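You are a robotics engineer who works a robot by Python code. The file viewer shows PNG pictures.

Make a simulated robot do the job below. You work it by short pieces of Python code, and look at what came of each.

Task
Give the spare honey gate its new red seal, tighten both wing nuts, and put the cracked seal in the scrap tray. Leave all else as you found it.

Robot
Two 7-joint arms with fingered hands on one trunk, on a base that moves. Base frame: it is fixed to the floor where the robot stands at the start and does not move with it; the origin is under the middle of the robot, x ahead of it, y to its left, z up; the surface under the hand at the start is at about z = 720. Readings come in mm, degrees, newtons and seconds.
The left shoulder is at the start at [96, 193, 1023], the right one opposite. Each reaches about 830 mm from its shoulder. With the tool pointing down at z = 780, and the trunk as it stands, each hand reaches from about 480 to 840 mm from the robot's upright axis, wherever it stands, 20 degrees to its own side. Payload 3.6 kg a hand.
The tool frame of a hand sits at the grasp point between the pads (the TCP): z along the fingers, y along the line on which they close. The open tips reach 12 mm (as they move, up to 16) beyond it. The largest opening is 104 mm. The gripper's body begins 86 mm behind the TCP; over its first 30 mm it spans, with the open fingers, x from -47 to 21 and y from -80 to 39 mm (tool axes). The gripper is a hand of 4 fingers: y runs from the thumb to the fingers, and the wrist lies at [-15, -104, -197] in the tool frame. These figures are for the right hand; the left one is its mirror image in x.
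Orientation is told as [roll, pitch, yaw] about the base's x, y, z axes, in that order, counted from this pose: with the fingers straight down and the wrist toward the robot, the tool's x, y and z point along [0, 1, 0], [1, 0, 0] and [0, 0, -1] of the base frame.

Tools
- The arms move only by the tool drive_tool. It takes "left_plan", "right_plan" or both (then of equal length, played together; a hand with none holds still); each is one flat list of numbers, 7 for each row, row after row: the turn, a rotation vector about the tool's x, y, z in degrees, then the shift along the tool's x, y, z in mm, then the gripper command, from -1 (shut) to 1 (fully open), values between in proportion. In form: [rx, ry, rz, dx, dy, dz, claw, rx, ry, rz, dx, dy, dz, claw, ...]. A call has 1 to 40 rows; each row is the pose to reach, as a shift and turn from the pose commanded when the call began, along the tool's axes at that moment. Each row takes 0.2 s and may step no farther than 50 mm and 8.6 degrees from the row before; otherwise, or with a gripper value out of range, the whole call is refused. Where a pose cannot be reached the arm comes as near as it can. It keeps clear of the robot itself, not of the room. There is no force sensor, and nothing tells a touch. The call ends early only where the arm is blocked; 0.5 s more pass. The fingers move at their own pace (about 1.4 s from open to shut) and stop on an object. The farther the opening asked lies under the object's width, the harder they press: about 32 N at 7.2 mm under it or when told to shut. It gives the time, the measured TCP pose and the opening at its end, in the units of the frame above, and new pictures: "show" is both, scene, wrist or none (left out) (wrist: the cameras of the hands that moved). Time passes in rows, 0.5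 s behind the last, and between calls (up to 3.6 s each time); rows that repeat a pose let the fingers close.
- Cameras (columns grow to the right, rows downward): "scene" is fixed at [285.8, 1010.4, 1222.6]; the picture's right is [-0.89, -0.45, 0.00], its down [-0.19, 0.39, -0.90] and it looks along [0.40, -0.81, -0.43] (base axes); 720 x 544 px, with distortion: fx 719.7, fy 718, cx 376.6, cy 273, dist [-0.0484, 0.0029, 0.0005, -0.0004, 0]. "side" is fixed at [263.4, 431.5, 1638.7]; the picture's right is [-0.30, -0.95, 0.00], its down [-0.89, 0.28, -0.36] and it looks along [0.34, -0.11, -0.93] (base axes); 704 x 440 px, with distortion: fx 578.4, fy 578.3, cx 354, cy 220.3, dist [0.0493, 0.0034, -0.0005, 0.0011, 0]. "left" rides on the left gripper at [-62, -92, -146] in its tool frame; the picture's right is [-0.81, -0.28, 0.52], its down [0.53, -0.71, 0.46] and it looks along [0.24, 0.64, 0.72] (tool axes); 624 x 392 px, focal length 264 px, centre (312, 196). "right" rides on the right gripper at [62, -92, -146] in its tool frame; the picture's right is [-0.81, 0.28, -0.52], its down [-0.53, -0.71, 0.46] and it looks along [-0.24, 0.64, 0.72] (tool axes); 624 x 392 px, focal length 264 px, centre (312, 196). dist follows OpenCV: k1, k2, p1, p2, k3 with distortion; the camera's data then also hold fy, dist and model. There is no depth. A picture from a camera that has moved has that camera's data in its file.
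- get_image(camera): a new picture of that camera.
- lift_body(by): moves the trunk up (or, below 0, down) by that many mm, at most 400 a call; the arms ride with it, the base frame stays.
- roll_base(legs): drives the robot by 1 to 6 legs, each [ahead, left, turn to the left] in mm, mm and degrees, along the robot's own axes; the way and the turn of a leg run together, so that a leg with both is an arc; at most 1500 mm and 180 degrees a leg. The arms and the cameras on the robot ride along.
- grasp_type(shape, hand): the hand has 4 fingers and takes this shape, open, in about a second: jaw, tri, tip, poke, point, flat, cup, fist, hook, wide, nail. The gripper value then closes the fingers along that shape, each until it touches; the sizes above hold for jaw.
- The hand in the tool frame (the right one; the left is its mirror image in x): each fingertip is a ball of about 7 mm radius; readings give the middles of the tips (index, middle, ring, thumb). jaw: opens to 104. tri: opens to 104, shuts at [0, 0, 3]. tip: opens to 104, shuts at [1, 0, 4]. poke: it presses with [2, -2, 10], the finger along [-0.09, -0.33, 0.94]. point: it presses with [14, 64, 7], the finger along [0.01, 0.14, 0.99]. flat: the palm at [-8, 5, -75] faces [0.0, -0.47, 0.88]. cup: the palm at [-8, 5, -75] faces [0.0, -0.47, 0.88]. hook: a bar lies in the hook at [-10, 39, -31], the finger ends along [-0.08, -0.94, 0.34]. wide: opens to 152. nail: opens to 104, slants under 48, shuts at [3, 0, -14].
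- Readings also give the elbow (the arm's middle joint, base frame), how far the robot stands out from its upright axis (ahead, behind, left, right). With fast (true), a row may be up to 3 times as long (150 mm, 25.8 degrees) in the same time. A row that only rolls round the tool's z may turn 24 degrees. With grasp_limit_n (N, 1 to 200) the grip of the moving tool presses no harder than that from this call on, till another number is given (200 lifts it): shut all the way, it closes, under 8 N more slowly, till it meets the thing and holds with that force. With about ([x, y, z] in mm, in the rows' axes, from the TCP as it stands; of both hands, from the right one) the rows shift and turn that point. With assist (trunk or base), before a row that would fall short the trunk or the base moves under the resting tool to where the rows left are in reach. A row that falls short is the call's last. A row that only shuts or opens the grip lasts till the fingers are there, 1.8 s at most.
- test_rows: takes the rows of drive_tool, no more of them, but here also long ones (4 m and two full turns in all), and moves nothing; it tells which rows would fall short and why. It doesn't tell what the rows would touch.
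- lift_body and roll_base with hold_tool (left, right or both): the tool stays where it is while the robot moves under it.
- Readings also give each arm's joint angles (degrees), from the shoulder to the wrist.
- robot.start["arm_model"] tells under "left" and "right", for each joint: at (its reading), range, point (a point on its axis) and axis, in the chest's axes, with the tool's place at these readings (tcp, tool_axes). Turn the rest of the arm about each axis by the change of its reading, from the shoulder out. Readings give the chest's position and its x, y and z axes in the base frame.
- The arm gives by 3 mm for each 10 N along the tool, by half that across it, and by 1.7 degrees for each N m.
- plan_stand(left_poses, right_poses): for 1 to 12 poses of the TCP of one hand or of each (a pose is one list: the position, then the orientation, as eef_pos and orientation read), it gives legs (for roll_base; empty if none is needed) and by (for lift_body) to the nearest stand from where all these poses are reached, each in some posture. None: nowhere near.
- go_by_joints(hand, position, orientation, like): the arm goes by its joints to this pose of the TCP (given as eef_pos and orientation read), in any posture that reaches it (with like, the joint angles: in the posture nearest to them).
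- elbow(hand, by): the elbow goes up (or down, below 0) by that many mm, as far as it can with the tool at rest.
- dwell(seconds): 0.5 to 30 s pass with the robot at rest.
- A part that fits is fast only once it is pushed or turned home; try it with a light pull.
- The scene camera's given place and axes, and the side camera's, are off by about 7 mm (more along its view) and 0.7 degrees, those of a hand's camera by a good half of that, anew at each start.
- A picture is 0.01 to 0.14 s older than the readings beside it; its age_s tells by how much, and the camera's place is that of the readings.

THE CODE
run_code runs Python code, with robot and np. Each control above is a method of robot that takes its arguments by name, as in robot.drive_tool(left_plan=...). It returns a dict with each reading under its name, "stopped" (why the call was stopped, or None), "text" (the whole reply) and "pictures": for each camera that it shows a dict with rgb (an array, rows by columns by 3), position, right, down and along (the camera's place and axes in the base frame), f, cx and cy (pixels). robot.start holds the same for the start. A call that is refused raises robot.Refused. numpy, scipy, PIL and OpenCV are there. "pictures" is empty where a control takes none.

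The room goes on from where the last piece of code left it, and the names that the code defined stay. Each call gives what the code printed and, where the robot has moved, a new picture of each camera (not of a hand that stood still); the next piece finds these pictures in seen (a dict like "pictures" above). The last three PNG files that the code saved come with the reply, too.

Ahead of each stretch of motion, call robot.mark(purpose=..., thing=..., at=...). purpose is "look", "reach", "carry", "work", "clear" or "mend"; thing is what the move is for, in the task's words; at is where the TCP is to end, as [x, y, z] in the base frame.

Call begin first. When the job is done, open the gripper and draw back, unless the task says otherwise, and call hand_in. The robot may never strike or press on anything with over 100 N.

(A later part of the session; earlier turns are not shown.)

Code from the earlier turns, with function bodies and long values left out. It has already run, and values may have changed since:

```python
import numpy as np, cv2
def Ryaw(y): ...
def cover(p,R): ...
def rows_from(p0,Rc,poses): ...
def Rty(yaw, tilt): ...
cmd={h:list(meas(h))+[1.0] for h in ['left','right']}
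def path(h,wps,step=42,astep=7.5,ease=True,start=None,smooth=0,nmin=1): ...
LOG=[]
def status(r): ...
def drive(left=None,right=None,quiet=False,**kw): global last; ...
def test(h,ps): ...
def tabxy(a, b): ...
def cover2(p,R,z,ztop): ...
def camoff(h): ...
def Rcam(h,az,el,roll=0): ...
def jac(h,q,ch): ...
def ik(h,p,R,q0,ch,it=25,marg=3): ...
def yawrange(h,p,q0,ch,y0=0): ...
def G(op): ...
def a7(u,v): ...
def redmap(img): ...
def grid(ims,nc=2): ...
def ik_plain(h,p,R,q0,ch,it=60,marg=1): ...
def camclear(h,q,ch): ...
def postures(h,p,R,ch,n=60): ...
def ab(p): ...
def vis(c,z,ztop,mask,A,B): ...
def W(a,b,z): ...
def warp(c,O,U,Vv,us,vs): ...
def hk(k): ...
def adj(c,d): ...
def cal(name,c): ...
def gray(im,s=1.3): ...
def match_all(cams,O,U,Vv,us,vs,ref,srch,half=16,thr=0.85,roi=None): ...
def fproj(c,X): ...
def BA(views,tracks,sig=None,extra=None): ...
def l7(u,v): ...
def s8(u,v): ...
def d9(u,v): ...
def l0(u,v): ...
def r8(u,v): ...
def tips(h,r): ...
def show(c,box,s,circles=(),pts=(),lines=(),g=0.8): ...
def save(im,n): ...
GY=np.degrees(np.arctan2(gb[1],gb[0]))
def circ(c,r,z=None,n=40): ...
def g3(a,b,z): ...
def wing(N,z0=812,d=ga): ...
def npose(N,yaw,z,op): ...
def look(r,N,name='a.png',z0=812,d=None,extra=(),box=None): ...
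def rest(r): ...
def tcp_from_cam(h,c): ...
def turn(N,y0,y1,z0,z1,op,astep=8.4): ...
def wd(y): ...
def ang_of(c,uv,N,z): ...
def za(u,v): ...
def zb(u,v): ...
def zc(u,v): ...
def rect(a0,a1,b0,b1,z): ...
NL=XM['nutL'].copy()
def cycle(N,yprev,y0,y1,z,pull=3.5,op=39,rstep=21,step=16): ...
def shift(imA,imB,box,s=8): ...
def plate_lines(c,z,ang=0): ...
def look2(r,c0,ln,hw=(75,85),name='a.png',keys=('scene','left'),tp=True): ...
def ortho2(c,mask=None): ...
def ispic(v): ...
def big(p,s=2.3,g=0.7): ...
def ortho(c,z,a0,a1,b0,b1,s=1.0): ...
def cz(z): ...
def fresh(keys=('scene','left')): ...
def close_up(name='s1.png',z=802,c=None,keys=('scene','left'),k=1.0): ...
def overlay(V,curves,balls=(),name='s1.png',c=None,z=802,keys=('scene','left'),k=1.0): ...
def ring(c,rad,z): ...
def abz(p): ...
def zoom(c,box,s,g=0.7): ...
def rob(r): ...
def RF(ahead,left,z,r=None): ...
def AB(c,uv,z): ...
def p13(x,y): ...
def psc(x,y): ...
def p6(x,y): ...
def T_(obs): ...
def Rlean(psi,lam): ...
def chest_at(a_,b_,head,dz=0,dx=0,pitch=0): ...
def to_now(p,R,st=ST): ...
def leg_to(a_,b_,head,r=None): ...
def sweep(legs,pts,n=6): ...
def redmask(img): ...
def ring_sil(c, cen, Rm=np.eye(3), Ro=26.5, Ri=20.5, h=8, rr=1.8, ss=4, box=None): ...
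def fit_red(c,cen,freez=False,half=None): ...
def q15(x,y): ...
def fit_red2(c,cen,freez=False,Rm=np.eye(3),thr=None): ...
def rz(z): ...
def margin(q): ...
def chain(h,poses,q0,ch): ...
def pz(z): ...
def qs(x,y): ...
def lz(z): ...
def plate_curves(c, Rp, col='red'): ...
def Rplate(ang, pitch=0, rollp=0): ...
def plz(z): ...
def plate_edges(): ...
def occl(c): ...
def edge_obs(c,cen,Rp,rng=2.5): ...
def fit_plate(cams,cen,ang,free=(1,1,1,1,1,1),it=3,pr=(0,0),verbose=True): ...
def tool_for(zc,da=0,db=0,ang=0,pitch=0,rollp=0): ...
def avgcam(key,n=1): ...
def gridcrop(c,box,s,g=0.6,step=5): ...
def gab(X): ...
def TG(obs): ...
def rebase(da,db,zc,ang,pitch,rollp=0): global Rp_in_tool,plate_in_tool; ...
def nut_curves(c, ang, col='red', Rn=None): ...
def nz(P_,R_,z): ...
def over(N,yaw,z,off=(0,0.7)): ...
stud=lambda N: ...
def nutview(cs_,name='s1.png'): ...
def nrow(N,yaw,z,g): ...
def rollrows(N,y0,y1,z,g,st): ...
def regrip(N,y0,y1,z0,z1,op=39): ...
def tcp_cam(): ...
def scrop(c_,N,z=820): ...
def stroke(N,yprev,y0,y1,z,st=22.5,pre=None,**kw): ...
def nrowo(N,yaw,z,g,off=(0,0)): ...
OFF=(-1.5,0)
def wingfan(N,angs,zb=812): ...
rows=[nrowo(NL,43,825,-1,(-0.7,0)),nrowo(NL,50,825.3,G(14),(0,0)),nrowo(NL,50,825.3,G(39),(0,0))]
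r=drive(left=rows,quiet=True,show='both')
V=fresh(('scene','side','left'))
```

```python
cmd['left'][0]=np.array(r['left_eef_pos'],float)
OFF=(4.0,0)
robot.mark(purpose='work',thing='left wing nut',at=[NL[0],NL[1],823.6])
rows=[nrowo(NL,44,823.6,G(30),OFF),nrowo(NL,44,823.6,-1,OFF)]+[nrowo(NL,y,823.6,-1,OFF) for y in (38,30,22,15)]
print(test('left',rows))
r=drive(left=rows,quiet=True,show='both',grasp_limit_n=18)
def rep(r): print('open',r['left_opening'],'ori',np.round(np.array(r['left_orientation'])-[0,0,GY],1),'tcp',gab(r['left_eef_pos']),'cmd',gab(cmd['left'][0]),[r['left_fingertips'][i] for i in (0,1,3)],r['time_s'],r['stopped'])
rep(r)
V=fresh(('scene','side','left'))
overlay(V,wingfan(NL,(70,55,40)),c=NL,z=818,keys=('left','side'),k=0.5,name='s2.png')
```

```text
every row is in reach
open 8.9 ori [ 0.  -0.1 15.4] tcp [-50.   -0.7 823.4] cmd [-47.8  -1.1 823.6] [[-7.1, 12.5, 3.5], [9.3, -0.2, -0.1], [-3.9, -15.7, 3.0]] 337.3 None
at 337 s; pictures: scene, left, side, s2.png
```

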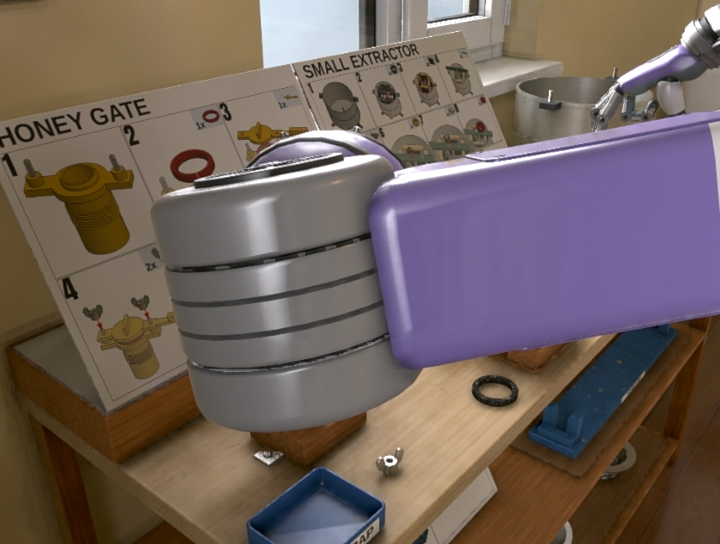

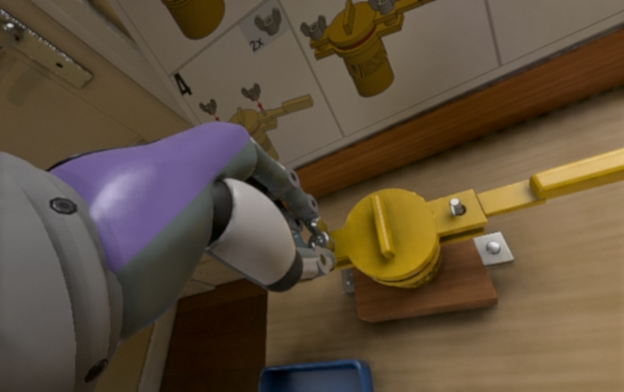

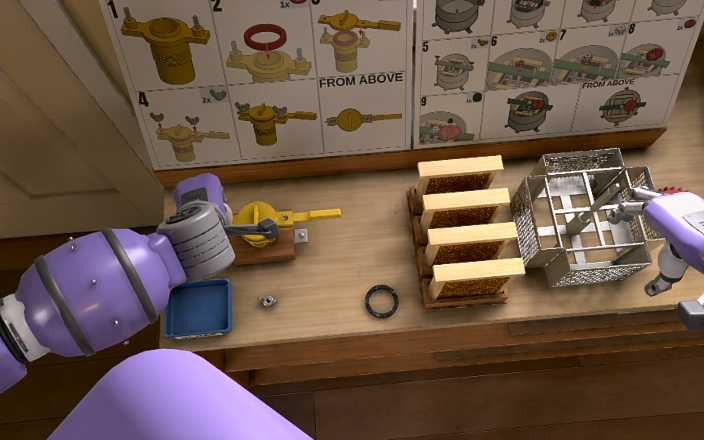

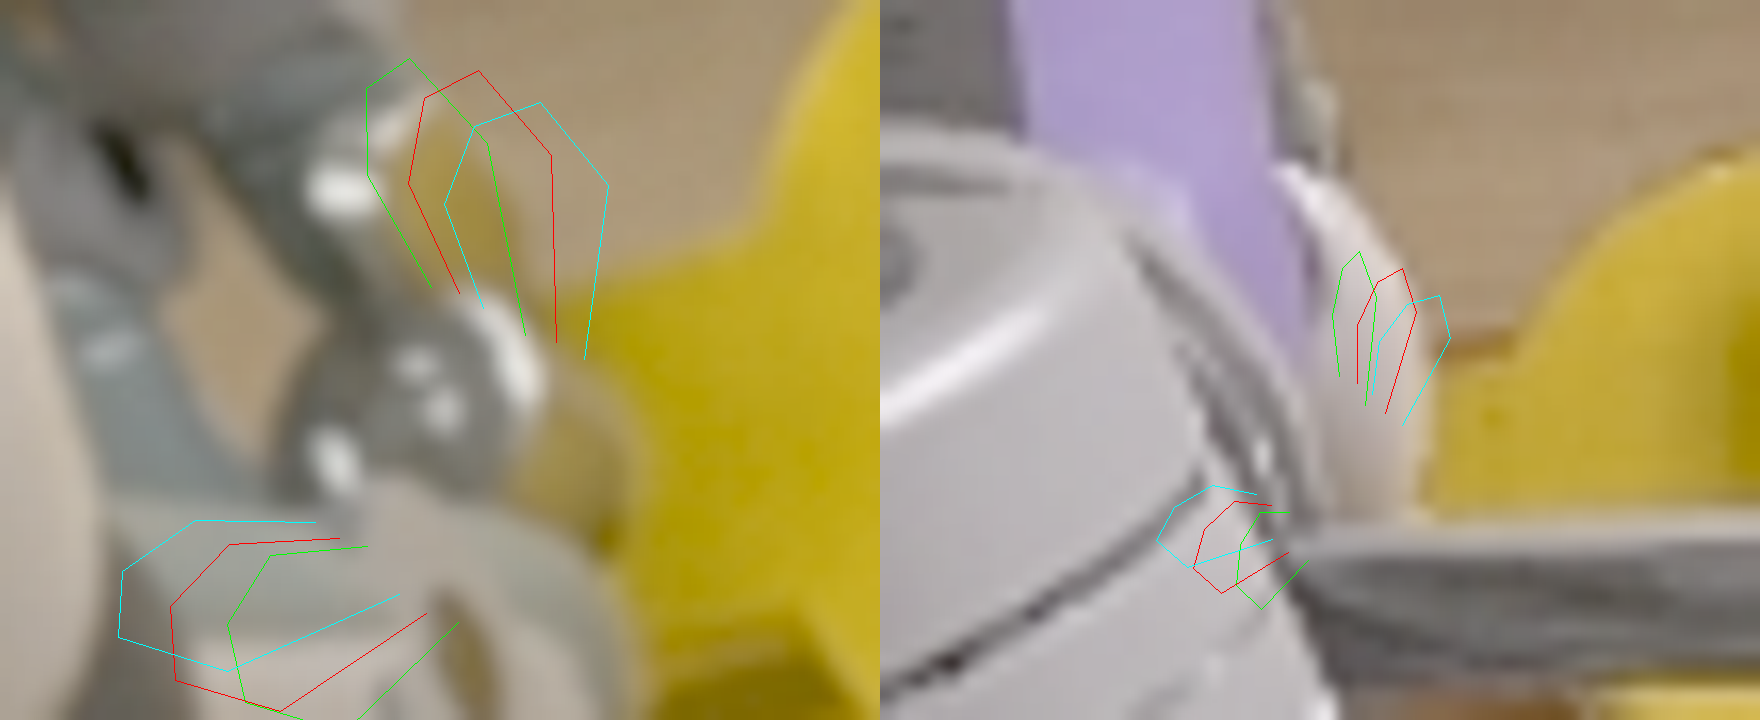

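```python
rows=[nrowo(NL,y,823.6,-1,(4.5,0)) for y in (9,4)]
r=drive(left=rows,quiet=True,show='both')
rep(r)
V=fresh(('scene','side','left'))
overlay(V,wingfan(NL,(70,55,40)),c=NL,z=818,keys=('left','side'),k=0.5,name='s2.png')
```

```text
open 7.0 ori [-0.1  0.1  4.5] tcp [-50.6   0.5 823.7] cmd [-48.5  -0.4 823.6] [[-7.1, 12.5, 3.5], [8.7, -3.1, -2.3], [-5.3, -13.9, 3.5]] 338.3 None
at 338 s; pictures: scene, left, side, s2.png
```

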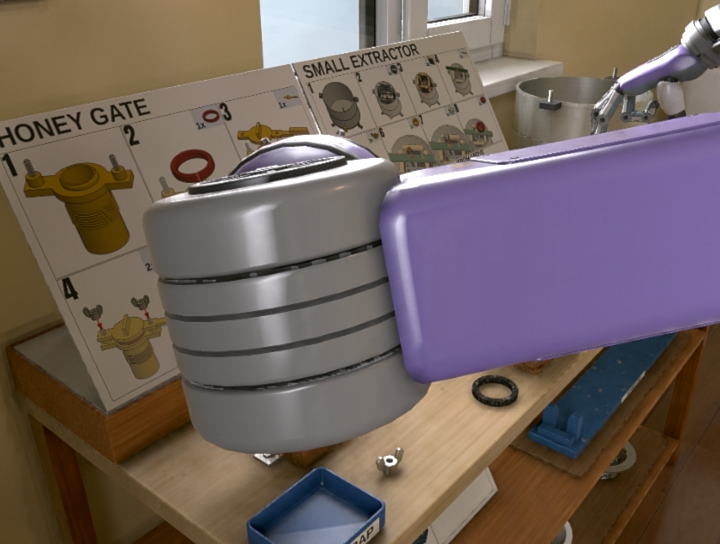

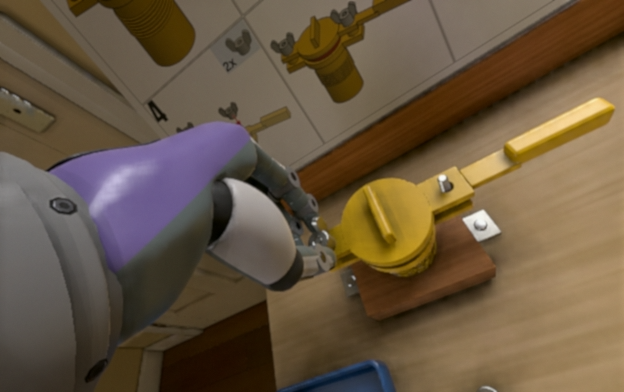

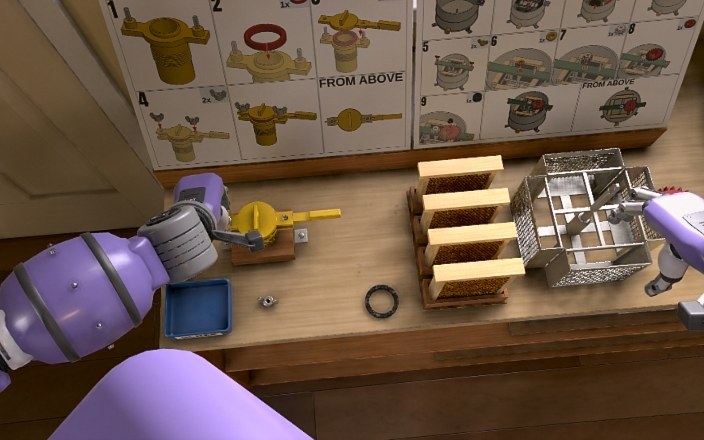

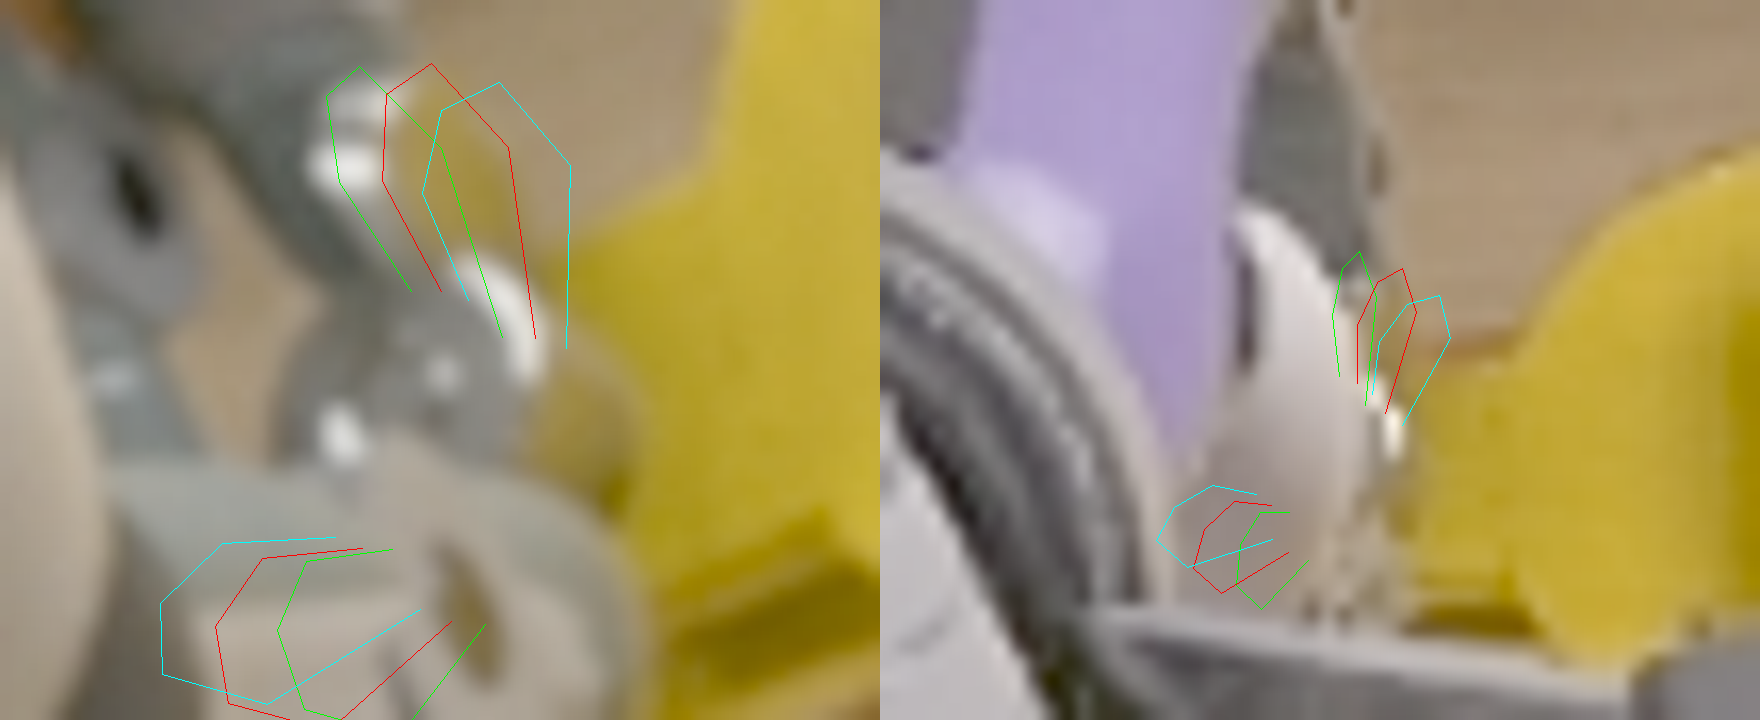

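```python
for i,r_ in enumerate(LOG):
    for h in ('left','right'):
        if h+'_eef_pos' in r_:
            g=gab(r_[h+'_eef_pos'])
            if abs(g[1])<15 and abs(g[0])<60 and g[2]<860:
                print(i,h[0],r_['time_s'],np.round(g,1),np.round(np.array(r_[h+'_orientation'])-[0,0,GY],1),r_[h+'_opening'],[r_[h+'_fingertips'][j] for j in (0,1,3)],list(r_['pictures'].keys()))
```

```text
6 l 35.7 [-44.9  -1.1 823.1] [0.  0.2 0.2] 38.0 [[-7.9, 25.5, 3.7], [8.9, 25.3, 4.1], [-0.4, -27.0, 3.0]] ['scene', 'left']
7 l 38.5 [-43.   -0.9 821.7] [0.  0.2 0.1] 8.1 [[-8.4, 7.2, 2.8], [12.5, 5.4, 2.9], [-1.7, -11.2, 1.4]] ['scene', 'left']
8 l 41.4 [-44.5   6.3 823.4] [ -0.5  -0.4 100.4] 3.5 [[-4.8, 0.9, 1.5], [8.2, 10.4, 5.4], [12.8, -9.2, -1.3]] ['scene', 'left']
9 l 42.3 [-45.2   5.  825.4] [ -0.2  -0.1 100.1] 15.6 [[-5.2, 6.5, 1.0], [8.2, 16.9, 5.0], [11.9, -13.6, 0.0]] []
10 l 45.8 [-43.3   0.4 824.9] [   0.3   -0.2 -130.1] 38.5 [[-7.8, 27.8, 3.7], [9.2, 27.0, 5.1], [0.9, -27.4, 2.4]] ['scene', 'left']
11 l 47.5 [-43.6  -0.2 823.7] [  -0.1   -0.2 -125.1] 6.1 [[-8.1, 10.0, 3.9], [9.1, 9.9, 4.9], [0.7, -13.7, 3.3]] []
12 l 51.2 [-44.8  -0.2 824.3] [ 0.  -0.1 74.9] 4.2 [[-8.4, 9.0, 3.7], [9.0, 8.5, 5.2], [0.4, -12.9, 2.7]] ['scene', 'left']
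13 l 52.8 [-44.7   0.1 824. ] [ 0.  -0.1 74.9] 37.8 [[-8.2, 25.4, 3.6], [9.4, 26.6, 3.4], [0.0, -26.4, 3.1]] []
14 l 55.5 [-43.6  -1.4 825.4] [   0.2   -0.3 -114.9] 37.9 [[-8.2, 25.4, 3.6], [8.9, 26.4, 3.7], [0.0, -26.4, 3.1]] ['scene', 'left']
15 l 59.9 [-46.3  -1.1 825.2] [ 0.  -0.1 74. ] 5.6 [[-9.1, 8.8, 3.9], [8.0, 9.0, 4.5], [-1.0, -12.7, 2.3]] ['scene', 'left']
16 l 66.9 [-45.2   0.5 826.5] [-0.1  0.  76. ] 7.4 [[-8.2, 8.2, 2.8], [9.0, 9.1, 4.2], [-0.2, -13.2, 2.5]] ['scene', 'left']
17 l 73.6 [-45.2  -0.2 827.1] [ 0.  -0.1 76.3] 6.8 [[-8.7, 8.0, 4.2], [10.8, 9.0, 4.2], [0.1, -11.7, 2.9]] ['scene', 'left']
18 l 80.6 [-44.7   0.9 826.8] [ 0.   0.  75.9] 7.3 [[-7.8, 7.8, 3.3], [9.7, 10.0, 3.3], [0.1, -11.7, 2.9]] ['scene', 'left']
19 l 83.2 [-43.3   0.6 827.4] [   0.5   -0.7 -111.9] 39.2 [[-8.9, 27.1, 3.8], [9.6, 26.0, 3.5], [0.7, -26.9, 3.2]] ['scene', 'left']
20 l 87.7 [-44.7   0.4 830.9] [ 0.   0.1 85.1] 6.4 [[-8.4, 9.2, 3.9], [9.4, 9.9, 4.9], [-0.9, -13.0, 4.5]] ['scene', 'left']
23 l 95.5 [ 43.6   0.5 823.9] [ 0.  -0.3 -0.1] 38.4 [[-7.0, 26.3, 4.5], [7.8, 25.8, 3.7], [0.0, -25.9, 2.9]] ['scene', 'left']
24 l 99.0 [ 44.1  -0.6 823.8] [ 0.1 -0.2 88.2] 7.7 [[-8.7, 7.8, 3.1], [9.1, 7.8, 3.2], [-0.8, -13.0, 2.7]] ['scene', 'left']
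25 l 107.0 [ 41.9   0.6 824.3] [-0.3  0.  80. ] 3.6 [[-9.7, 7.1, 4.8], [8.5, 8.4, 4.4], [-0.5, -13.3, 3.2]] ['scene', 'left']
26 l 114.5 [ 43.6   0.5 825.1] [ 0.   0.  80.1] 4.8 [[-9.0, 8.1, 3.7], [9.4, 8.7, 5.4], [-0.3, -12.3, 3.4]] ['scene', 'left']
27 l 122.2 [ 43.3   0.8 825.3] [-0.2  0.  79.9] 5.5 [[-8.6, 6.8, 4.1], [8.4, 8.9, 4.9], [-0.2, -12.6, 3.5]] ['scene', 'left']
28 l 129.9 [ 43.1   0.7 826.9] [ 0.1 -0.1 80.1] 6.7 [[-9.2, 8.9, 4.4], [7.8, 9.7, 4.0], [-0.2, -12.6, 3.5]] ['scene', 'left']
29 l 137.8 [ 43.    0.6 827.5] [-0.3 -0.1 80.1] 8.6 [[-9.4, 9.4, 3.3], [9.1, 9.4, 4.1], [-0.2, -12.6, 3.5]] ['scene', 'left']
30 l 145.9 [ 43.    0.1 831.4] [-0.2 -0.1 80. ] 7.1 [[-8.3, 7.6, 4.5], [7.7, 8.5, 3.4], [-1.3, -13.3, 1.8]] ['scene', 'left']
33 l 154.5 [  0.1   0.2 822.7] [  0.    0.2 -90.1] 28.4 [[-8.4, 20.9, 3.9], [9.3, 21.1, 3.2], [-1.3, -21.4, 2.2]] ['scene', 'left']
34 l 156.8 [  0.4   1.  852.2] [  0.1   0.3 -90. ] 1.7 [[-9.4, 6.6, 4.0], [13.5, 6.3, 3.0], [0.9, -8.5, 2.4]] ['scene', 'left']
37 l 164.5 [ -1.4   0.8 807.8] [-0.2  0.1  0.1] 73.6 [[-9.6, 43.0, 4.8], [9.0, 41.7, 3.9], [0.6, -44.8, 2.9]] ['scene', 'left']
38 l 166.0 [ -1.1   0.6 808. ] [-0.1  0.1  0.1] 53.7 [[-9.5, 34.0, 4.3], [8.5, 29.7, 4.1], [0.4, -35.6, 3.5]] []
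39 l 167.5 [  0.7  -1.5 836.9] [-0.1  0.   0. ] 19.6 [[-9.1, 17.6, 4.1], [9.1, 16.3, 2.7], [0.0, -17.2, 2.3]] ['scene', 'left']
40 l 171.1 [ -0.3   0.7 808.1] [-0.1  0.   0.1] 47.7 [[-8.9, 28.6, 3.8], [8.8, 28.5, 3.0], [0.1, -33.8, 2.9]] ['scene', 'left']
41 l 173.0 [ -0.1  -0.5 837.5] [-0.1  0.1  0.1] 13.7 [[-8.5, 12.5, 3.6], [9.0, 12.8, 4.0], [-0.5, -15.9, 2.8]] ['scene', 'left']
42 l 175.2 [ -0.2  -0.1 807.1] [-0.2  0.2  0.1] 51.0 [[-9.3, 32.9, 3.9], [8.4, 33.8, 4.0], [0.8, -35.0, 2.7]] ['scene', 'left']
43 l 177.0 [  0.5   0.7 807.3] [-0.1  0.1  0.1] 46.2 [[-9.5, 29.9, 4.2], [9.1, 30.1, 4.0], [0.4, -32.8, 2.9]] []
44 l 178.5 [  0.6   0.3 839.9] [-0.1  0.   0. ] 46.0 [[-9.5, 29.9, 4.2], [9.1, 30.1, 4.0], [0.4, -32.8, 2.9]] []
53 r 234.8 [ -0.7  -1.6 821.1] [ 0.7  0.  30.2] 8.7 [[8.1, 9.5, 3.2], [-9.7, 8.9, 3.9], [0.5, -12.9, 3.3]] []
57 l 247.3 [ -0.8   0.3 819.2] [  0.   -0.9 -24.9] 46.3 [[-7.8, 28.4, 4.8], [8.9, 29.4, 3.2], [0.6, -33.8, 3.0]] []
58 l 248.6 [  1.5   0.8 806.8] [  0.1  -1.  -25. ] 46.3 [[-7.8, 28.4, 4.8], [8.9, 29.4, 3.2], [0.6, -33.8, 3.0]] []
59 l 251.2 [  1.8   1.8 815.7] [  0.1  -1.2 -25.1] 30.8 [[-9.1, 21.7, 4.5], [8.4, 22.9, 5.2], [0.5, -21.0, 1.9]] []
63 l 259.9 [ -1.3   2.3 842.8] [  0.5  -1.3 -89.4] 1.7 [[-8.4, 7.6, 3.6], [9.6, 5.0, 3.2], [-0.6, -7.7, 1.8]] []
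64 l 260.8 [  1.   -3.2 842.6] [  0.5  -2.4 -91.4] 1.7 [[-8.4, 7.6, 3.6], [9.6, 5.0, 3.2], [-0.6, -7.7, 1.8]] []
65 l 263.0 [ -0.3  -2.2 822.2] [  0.6  -2.4 -91.3] 1.2 [[-8.7, 6.7, 4.2], [9.6, 5.0, 3.2], [0.2, -8.4, 2.1]] []
66 l 263.5 [ -0.1  -2.2 822. ] [  0.7  -2.5 -91.3] 1.2 [[-8.7, 6.7, 4.2], [9.6, 5.0, 3.2], [-0.2, -8.6, 1.3]] []
69 l 272.5 [-44.6   0.1 838.7] [  0.    0.  -15.1] 7.1 [[-8.4, 9.5, 3.8], [9.2, 11.2, 3.9], [-0.4, -11.9, 2.5]] []
70 l 274.2 [-45.3  -0.6 827.1] [  0.   -0.1 -15.1] 7.1 [[-8.4, 9.5, 3.8], [8.3, 10.6, 2.9], [-0.4, -11.9, 2.5]] []
71 l 276.2 [-45.8  -0.1 826.5] [   0.3   -0.3 -111.7] 7.0 [[-8.2, 7.9, 3.5], [8.8, 8.9, 2.7], [-1.3, -12.0, 2.8]] []
72 l 277.9 [-45.1  -0.9 824.6] [   0.2   -0.2 -111.9] 38.6 [[-7.6, 27.3, 3.7], [9.0, 26.4, 4.1], [0.0, -28.0, 2.7]] []
73 l 284.9 [-45.   -0.1 825.5] [   0.1   -0.4 -113. ] 5.3 [[-8.3, 9.2, 3.3], [9.0, 8.9, 4.5], [-1.1, -12.0, 3.4]] []
74 l 292.8 [-44.8   0.1 825.5] [   0.1   -0.5 -113.1] 5.4 [[-10.5, 8.6, 3.7], [9.0, 8.9, 4.5], [0.7, -11.9, 3.7]] ['scene']
75 l 300.4 [-45.5   0.3 825.1] [   0.5   -0.4 -112.9] 8.1 [[-8.4, 9.8, 4.3], [9.9, 9.0, 4.7], [-0.3, -12.1, 1.7]] ['scene']
76 l 308.1 [-44.2  -1.1 823. ] [  -0.2   -0.5 -112.9] 6.6 [[-10.1, 8.9, 3.4], [9.9, 10.9, 3.9], [-0.9, -12.0, 2.4]] ['scene']
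77 l 315.4 [-44.7  -1.3 822.8] [   0.3   -0.5 -112.7] 6.7 [[-10.1, 8.9, 3.4], [10.0, 8.8, 2.9], [-0.9, -12.0, 2.4]] ['scene']
78 l 322.1 [-45.3  -2.8 823.4] [  0.2  -0.2 -11.7] 13.8 [[-9.6, 10.1, 3.2], [8.9, 9.4, 1.6], [-2.3, -10.8, 0.1]] []
79 l 323.0 [-45.5  -1.1 822.8] [  0.1  -0.3 -37.2] 13.7 [[-9.6, 10.1, 3.2], [8.9, 9.4, 1.6], [-0.7, -11.1, 2.5]] ['scene', 'left']
80 l 324.2 [-45.7   0.3 822.2] [  0.2  -0.4 -77.9] 13.1 [[-8.3, 12.2, 2.9], [8.8, 9.0, 2.4], [-2.8, -11.0, 2.2]] ['scene', 'left']
81 l 325.1 [-45.9   2.5 821.5] [   0.5   -0.2 -109.5] 12.6 [[-8.0, 12.7, 3.1], [9.2, 7.3, 1.1], [-2.3, -10.6, 2.1]] ['scene', 'left']
82 l 325.9 [-44.2   2.1 822. ] [   0.6   -0.2 -122.8] 12.4 [[-6.8, 12.8, 3.0], [8.7, 5.5, 1.0], [-3.0, -10.9, 1.3]] ['scene', 'left']
83 l 329.8 [-43.1   0.2 822.1] [ 0.   0.2 79.9] 39.5 [[-8.5, 27.2, 4.3], [7.6, 27.2, 4.0], [0.2, -27.8, 3.5]] ['scene', 'left']
84 l 332.8 [-48.9  -2.3 828.1] [ 0.2 -0.1 35.7] 2.3 [[-11.5, 11.0, 4.9], [10.3, 0.1, -1.2], [-4.5, -4.8, 0.0]] ['scene', 'left']
85 l 334.6 [-44.1  -1.9 825.9] [ 0.1  0.2 50. ] 39.1 [[-9.3, 26.8, 4.0], [8.9, 25.2, 4.3], [-0.4, -28.4, 2.6]] ['scene', 'left']
86 l 337.3 [-50.   -0.7 823.4] [ 0.  -0.1 15.4] 8.9 [[-7.1, 12.5, 3.5], [9.3, -0.2, -0.1], [-3.9, -15.7, 3.0]] ['scene', 'left']
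87 l 338.3 [-50.6   0.5 823.7] [-0.1  0.1  4.5] 7.0 [[-7.1, 12.5, 3.5], [8.7, -3.1, -2.3], [-5.3, -13.9, 3.5]] ['scene', 'left']
at 338 s; pictures: none, as the robot has not moved
```

```python
rows=[nrowo(NL,y,823.6,-1,(5,0)) for y in (-2,-9,-16,-21)]
r=drive(left=rows,quiet=True,show='both')
rep(r)
V=fresh(('scene','side','left'))
overlay(V,wingfan(NL,(60,45,30)),c=NL,z=818,keys=('left','side'),k=0.5,name='s2.png')
```

```text
open 3.9 ori [  0.2  -0.1 -20.2] tcp [-52.6   2.8 824.1] cmd [-48.6   1.7 823.6] [[-7.6, 12.7, 4.9], [8.9, -5.5, -2.2], [-8.4, -13.0, 2.4]] 339.6 None
at 340 s; pictures: scene, left, side, s2.png
```

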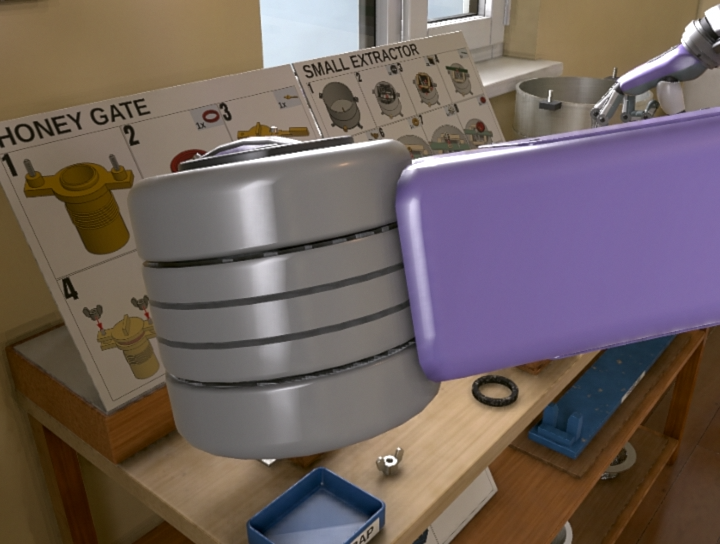

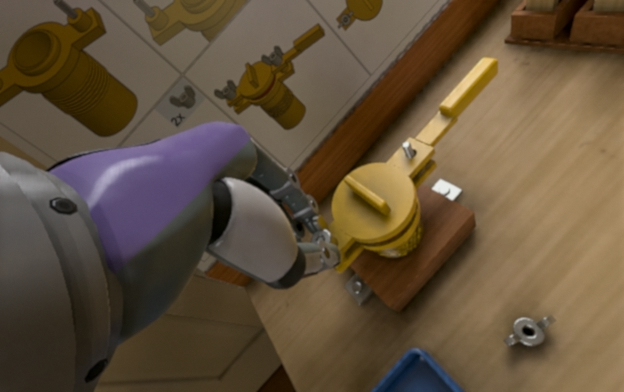

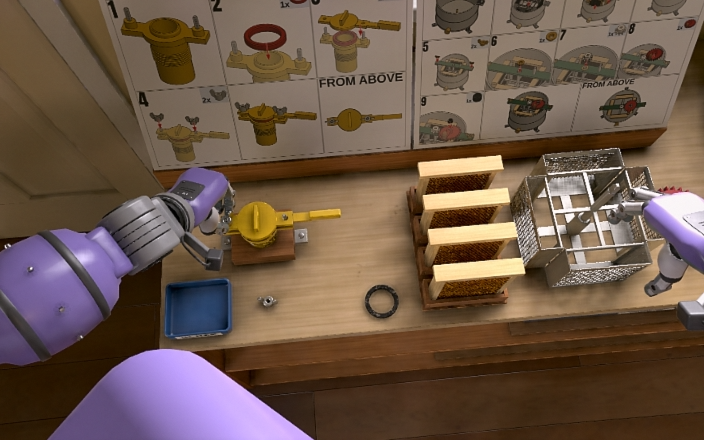

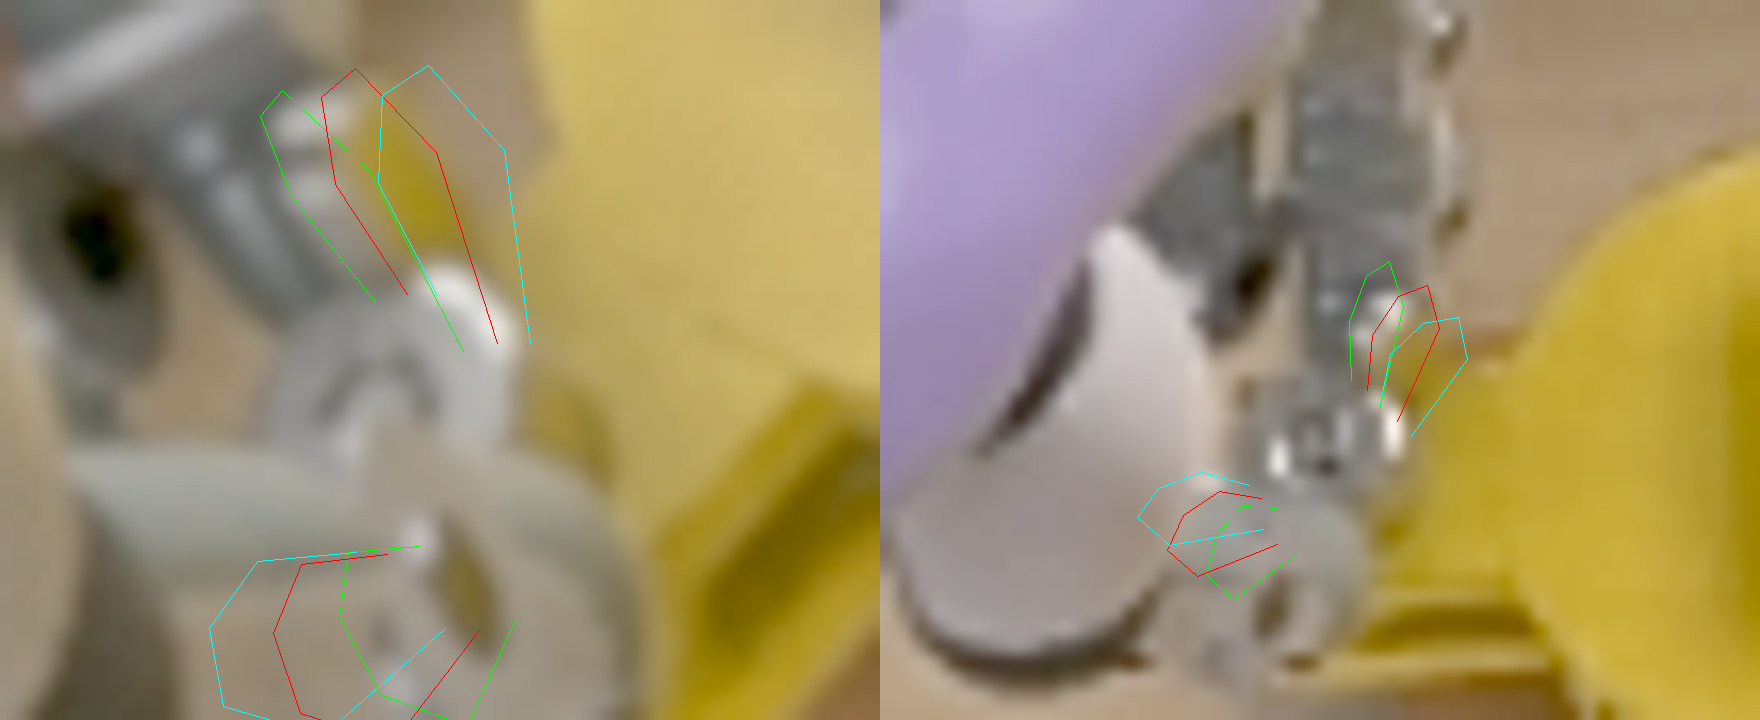

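```python
rows=[nrowo(NL,y,823.4,-1,(o,0)) for y,o in ((-26,5),(-32,4.6),(-37,4.3))]
r=drive(left=rows,quiet=True,show='both')
rep(r)
V=fresh(('scene','side','left'))
overlay(V,wingfan(NL,(50,35,20)),c=NL,z=818,keys=('left','side'),k=0.5,name='s2.png')
overlay(V,[],c=NL,z=818,keys=('left','side'),k=0.5,name='s1.png')
```

```text
open 2.0 ori [  0.4  -0.6 -36.1] tcp [-53.1   6.9 824.7] cmd [-47.4   2.5 823.4] [[-7.6, 12.7, 4.9], [10.7, -7.1, -2.6], [-16.3, -9.9, 1.5]] 340.6 None
at 341 s; pictures: scene, left, side, s2.png, s1.png
```

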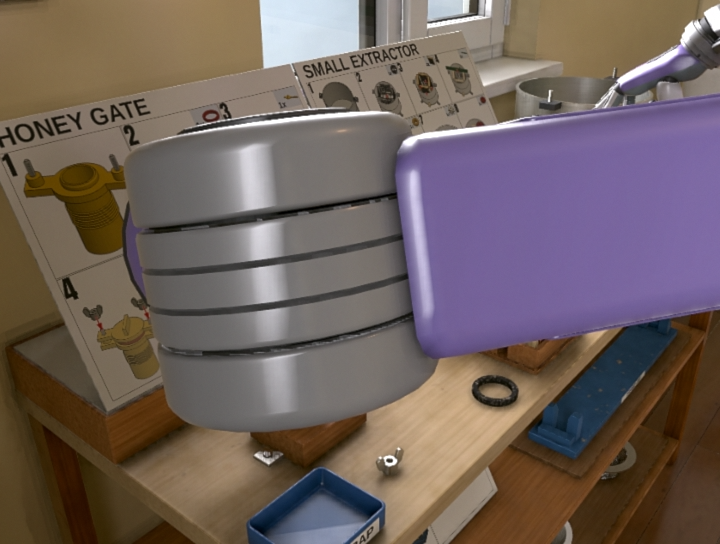

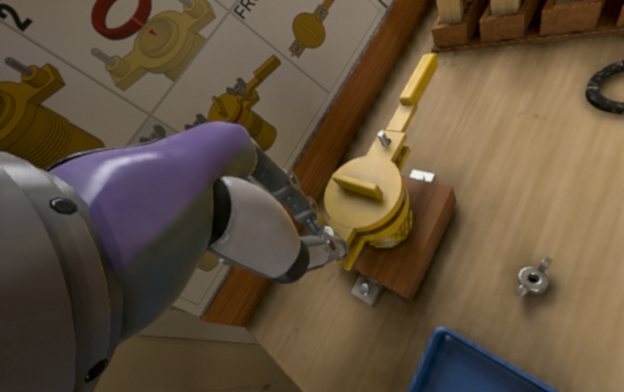

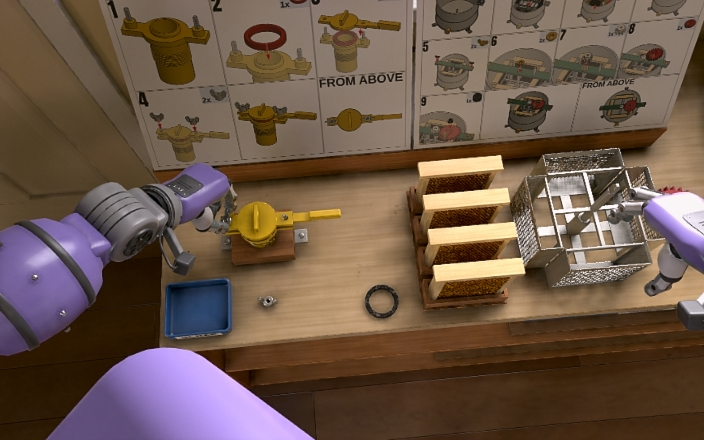

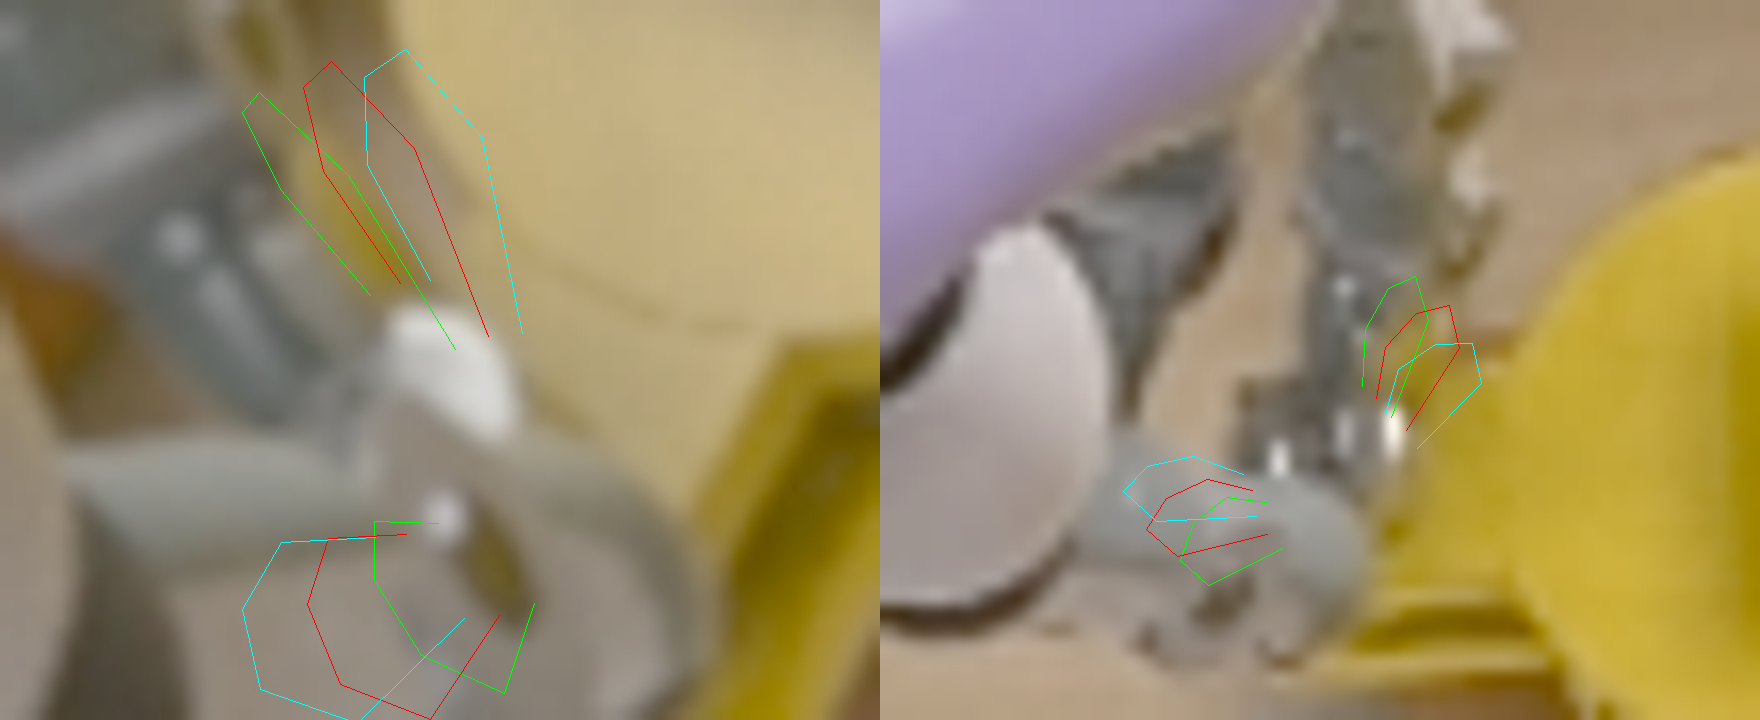

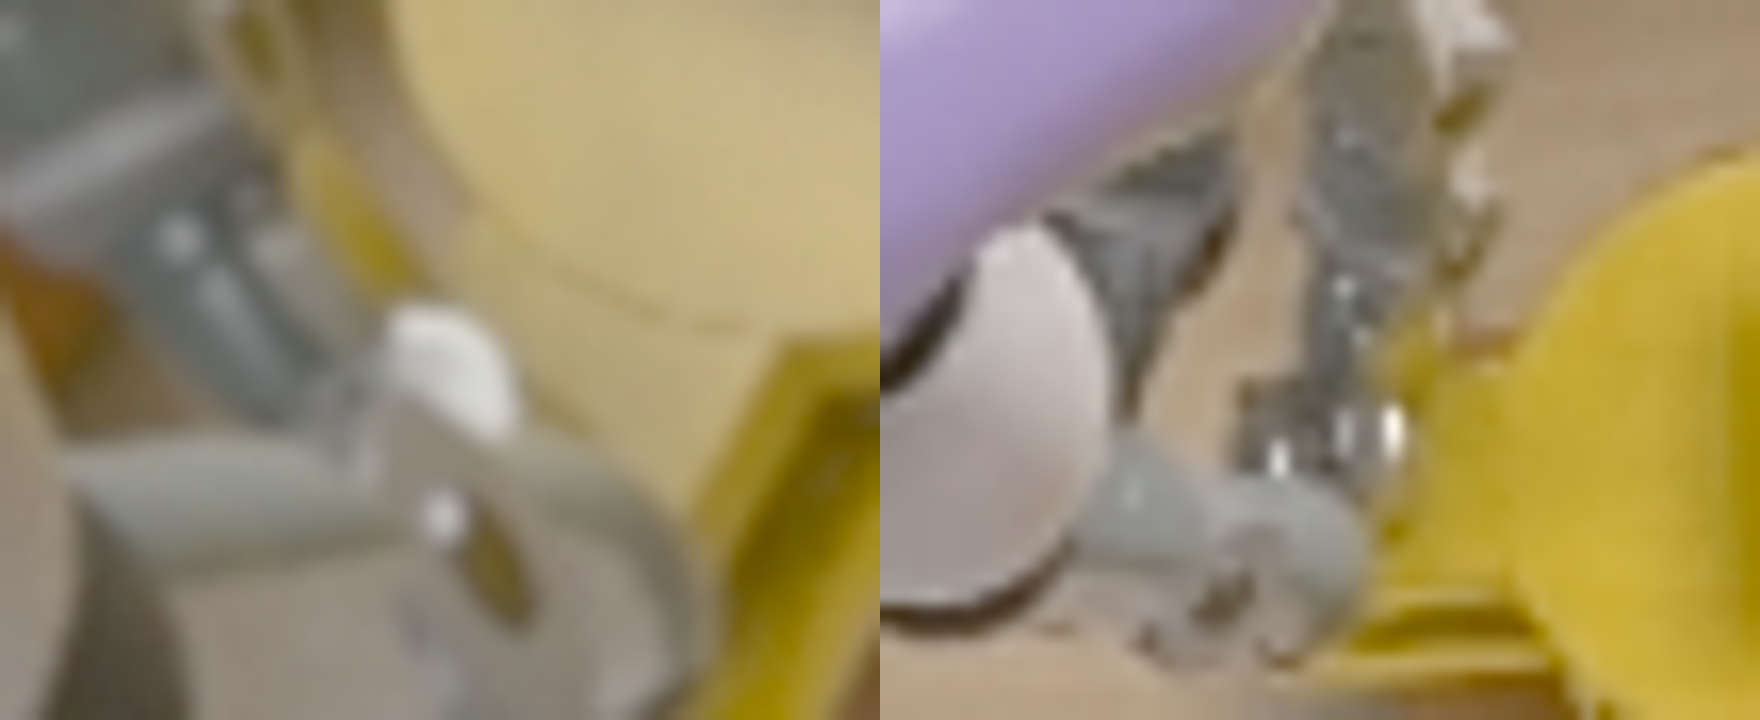

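```python
NB=W(168.3,71.3,723.5)
Rg=Ryaw(GY-15)
hov=nz(NB,Rg,756)
rel=[nrowo(NL,-28,823.6,-1,(5.5,0)),nrowo(NL,-20,823.8,G(12),(5.5,0)),nrowo(NL,-20,823.8,G(38),(5.5,0))]
s=rel[-1]
a0,b0=ab(s[0])[:2]
wp=[(np.r_[s[0][:2],858],s[1],G(38)),(W(a0+28,b0-62,858),Ryaw(GY-18),G(36)),(W(165,78,810),Ryaw(GY-16),G(34)),(hov,Rg,G(33))]
mv=path('left',wp,step=34,start=s,smooth=0.5)
for p in mv: print(np.round(abz(p[0]),1))
print(test('left',rel+mv))
```

```text
[116. 181. 841.]
[123. 165. 858.]
[137. 135. 858.]
[149. 109. 846.]
[160.  88. 822.]
[166.  76. 793.]
[168.  73. 768.]
[168.  72. 756.]
every row is in reach
at 341 s; pictures: scene, side
```

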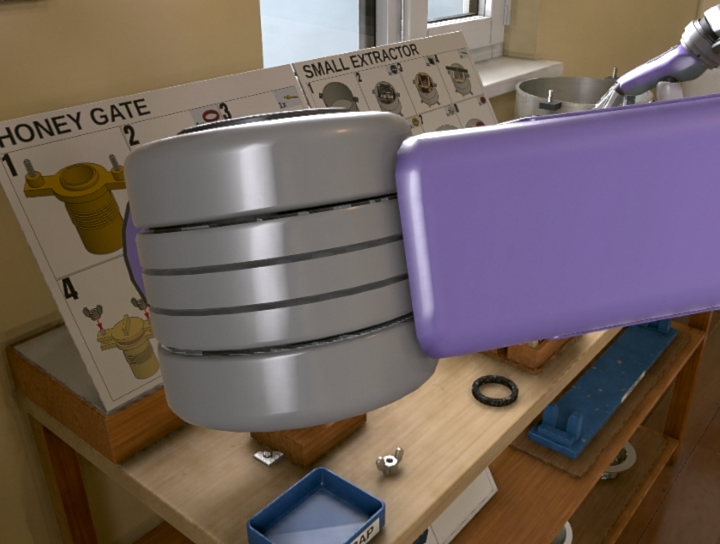

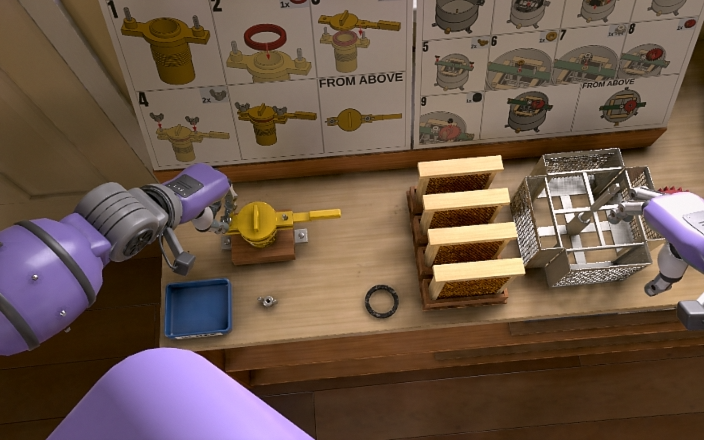

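```python
robot.mark(purpose='clear',thing='left wing nut',at=[s[0][0],s[0][1],848])
r=drive(left=rel+[(np.r_[s[0][:2],833],s[1],G(38)),(np.r_[s[0][:2],849],s[1],G(38))],quiet=True,show='wrist')
rep(r); V_nl3={'left':cal('left',r['pictures']['left'])}
robot.mark(purpose='reach',thing='right wing nut',at=list(hov))
r=drive(left=mv[1:],quiet=True,show='both')
print(abz(r['left_eef_pos']),np.round(np.array(r['left_eef_pos'])-hov,1),r['left_orientation'],r['left_opening'],r['time_s'])
V=fresh(('scene','side','left'))
overlay(V,nut_curves(NB,-15),c=NB,z=735,keys=('left','side'),k=0.6,name='s1.png')
V_nl3['side']=V['side']
overlay(V_nl3,wingfan(NL,(60,45,30)),c=NL,z=818,keys=('left','side'),k=0.5,name='s2.png')
```

```text
open 38.3 ori [  0.1   0.  -20.2] tcp [-52.4   2.1 850.4] cmd [-49.1   1.8 849. ] [[-8.9, 26.1, 4.3], [8.9, 25.8, 3.8], [0.1, -27.1, 2.7]] 342.9 None
[166.  74. 756.] [ 2.8  2.  -0.5] [0.1, -0.2, -27.6] 33.9 344.7
at 345 s; pictures: scene, left, side, s1.png, s2.png
```

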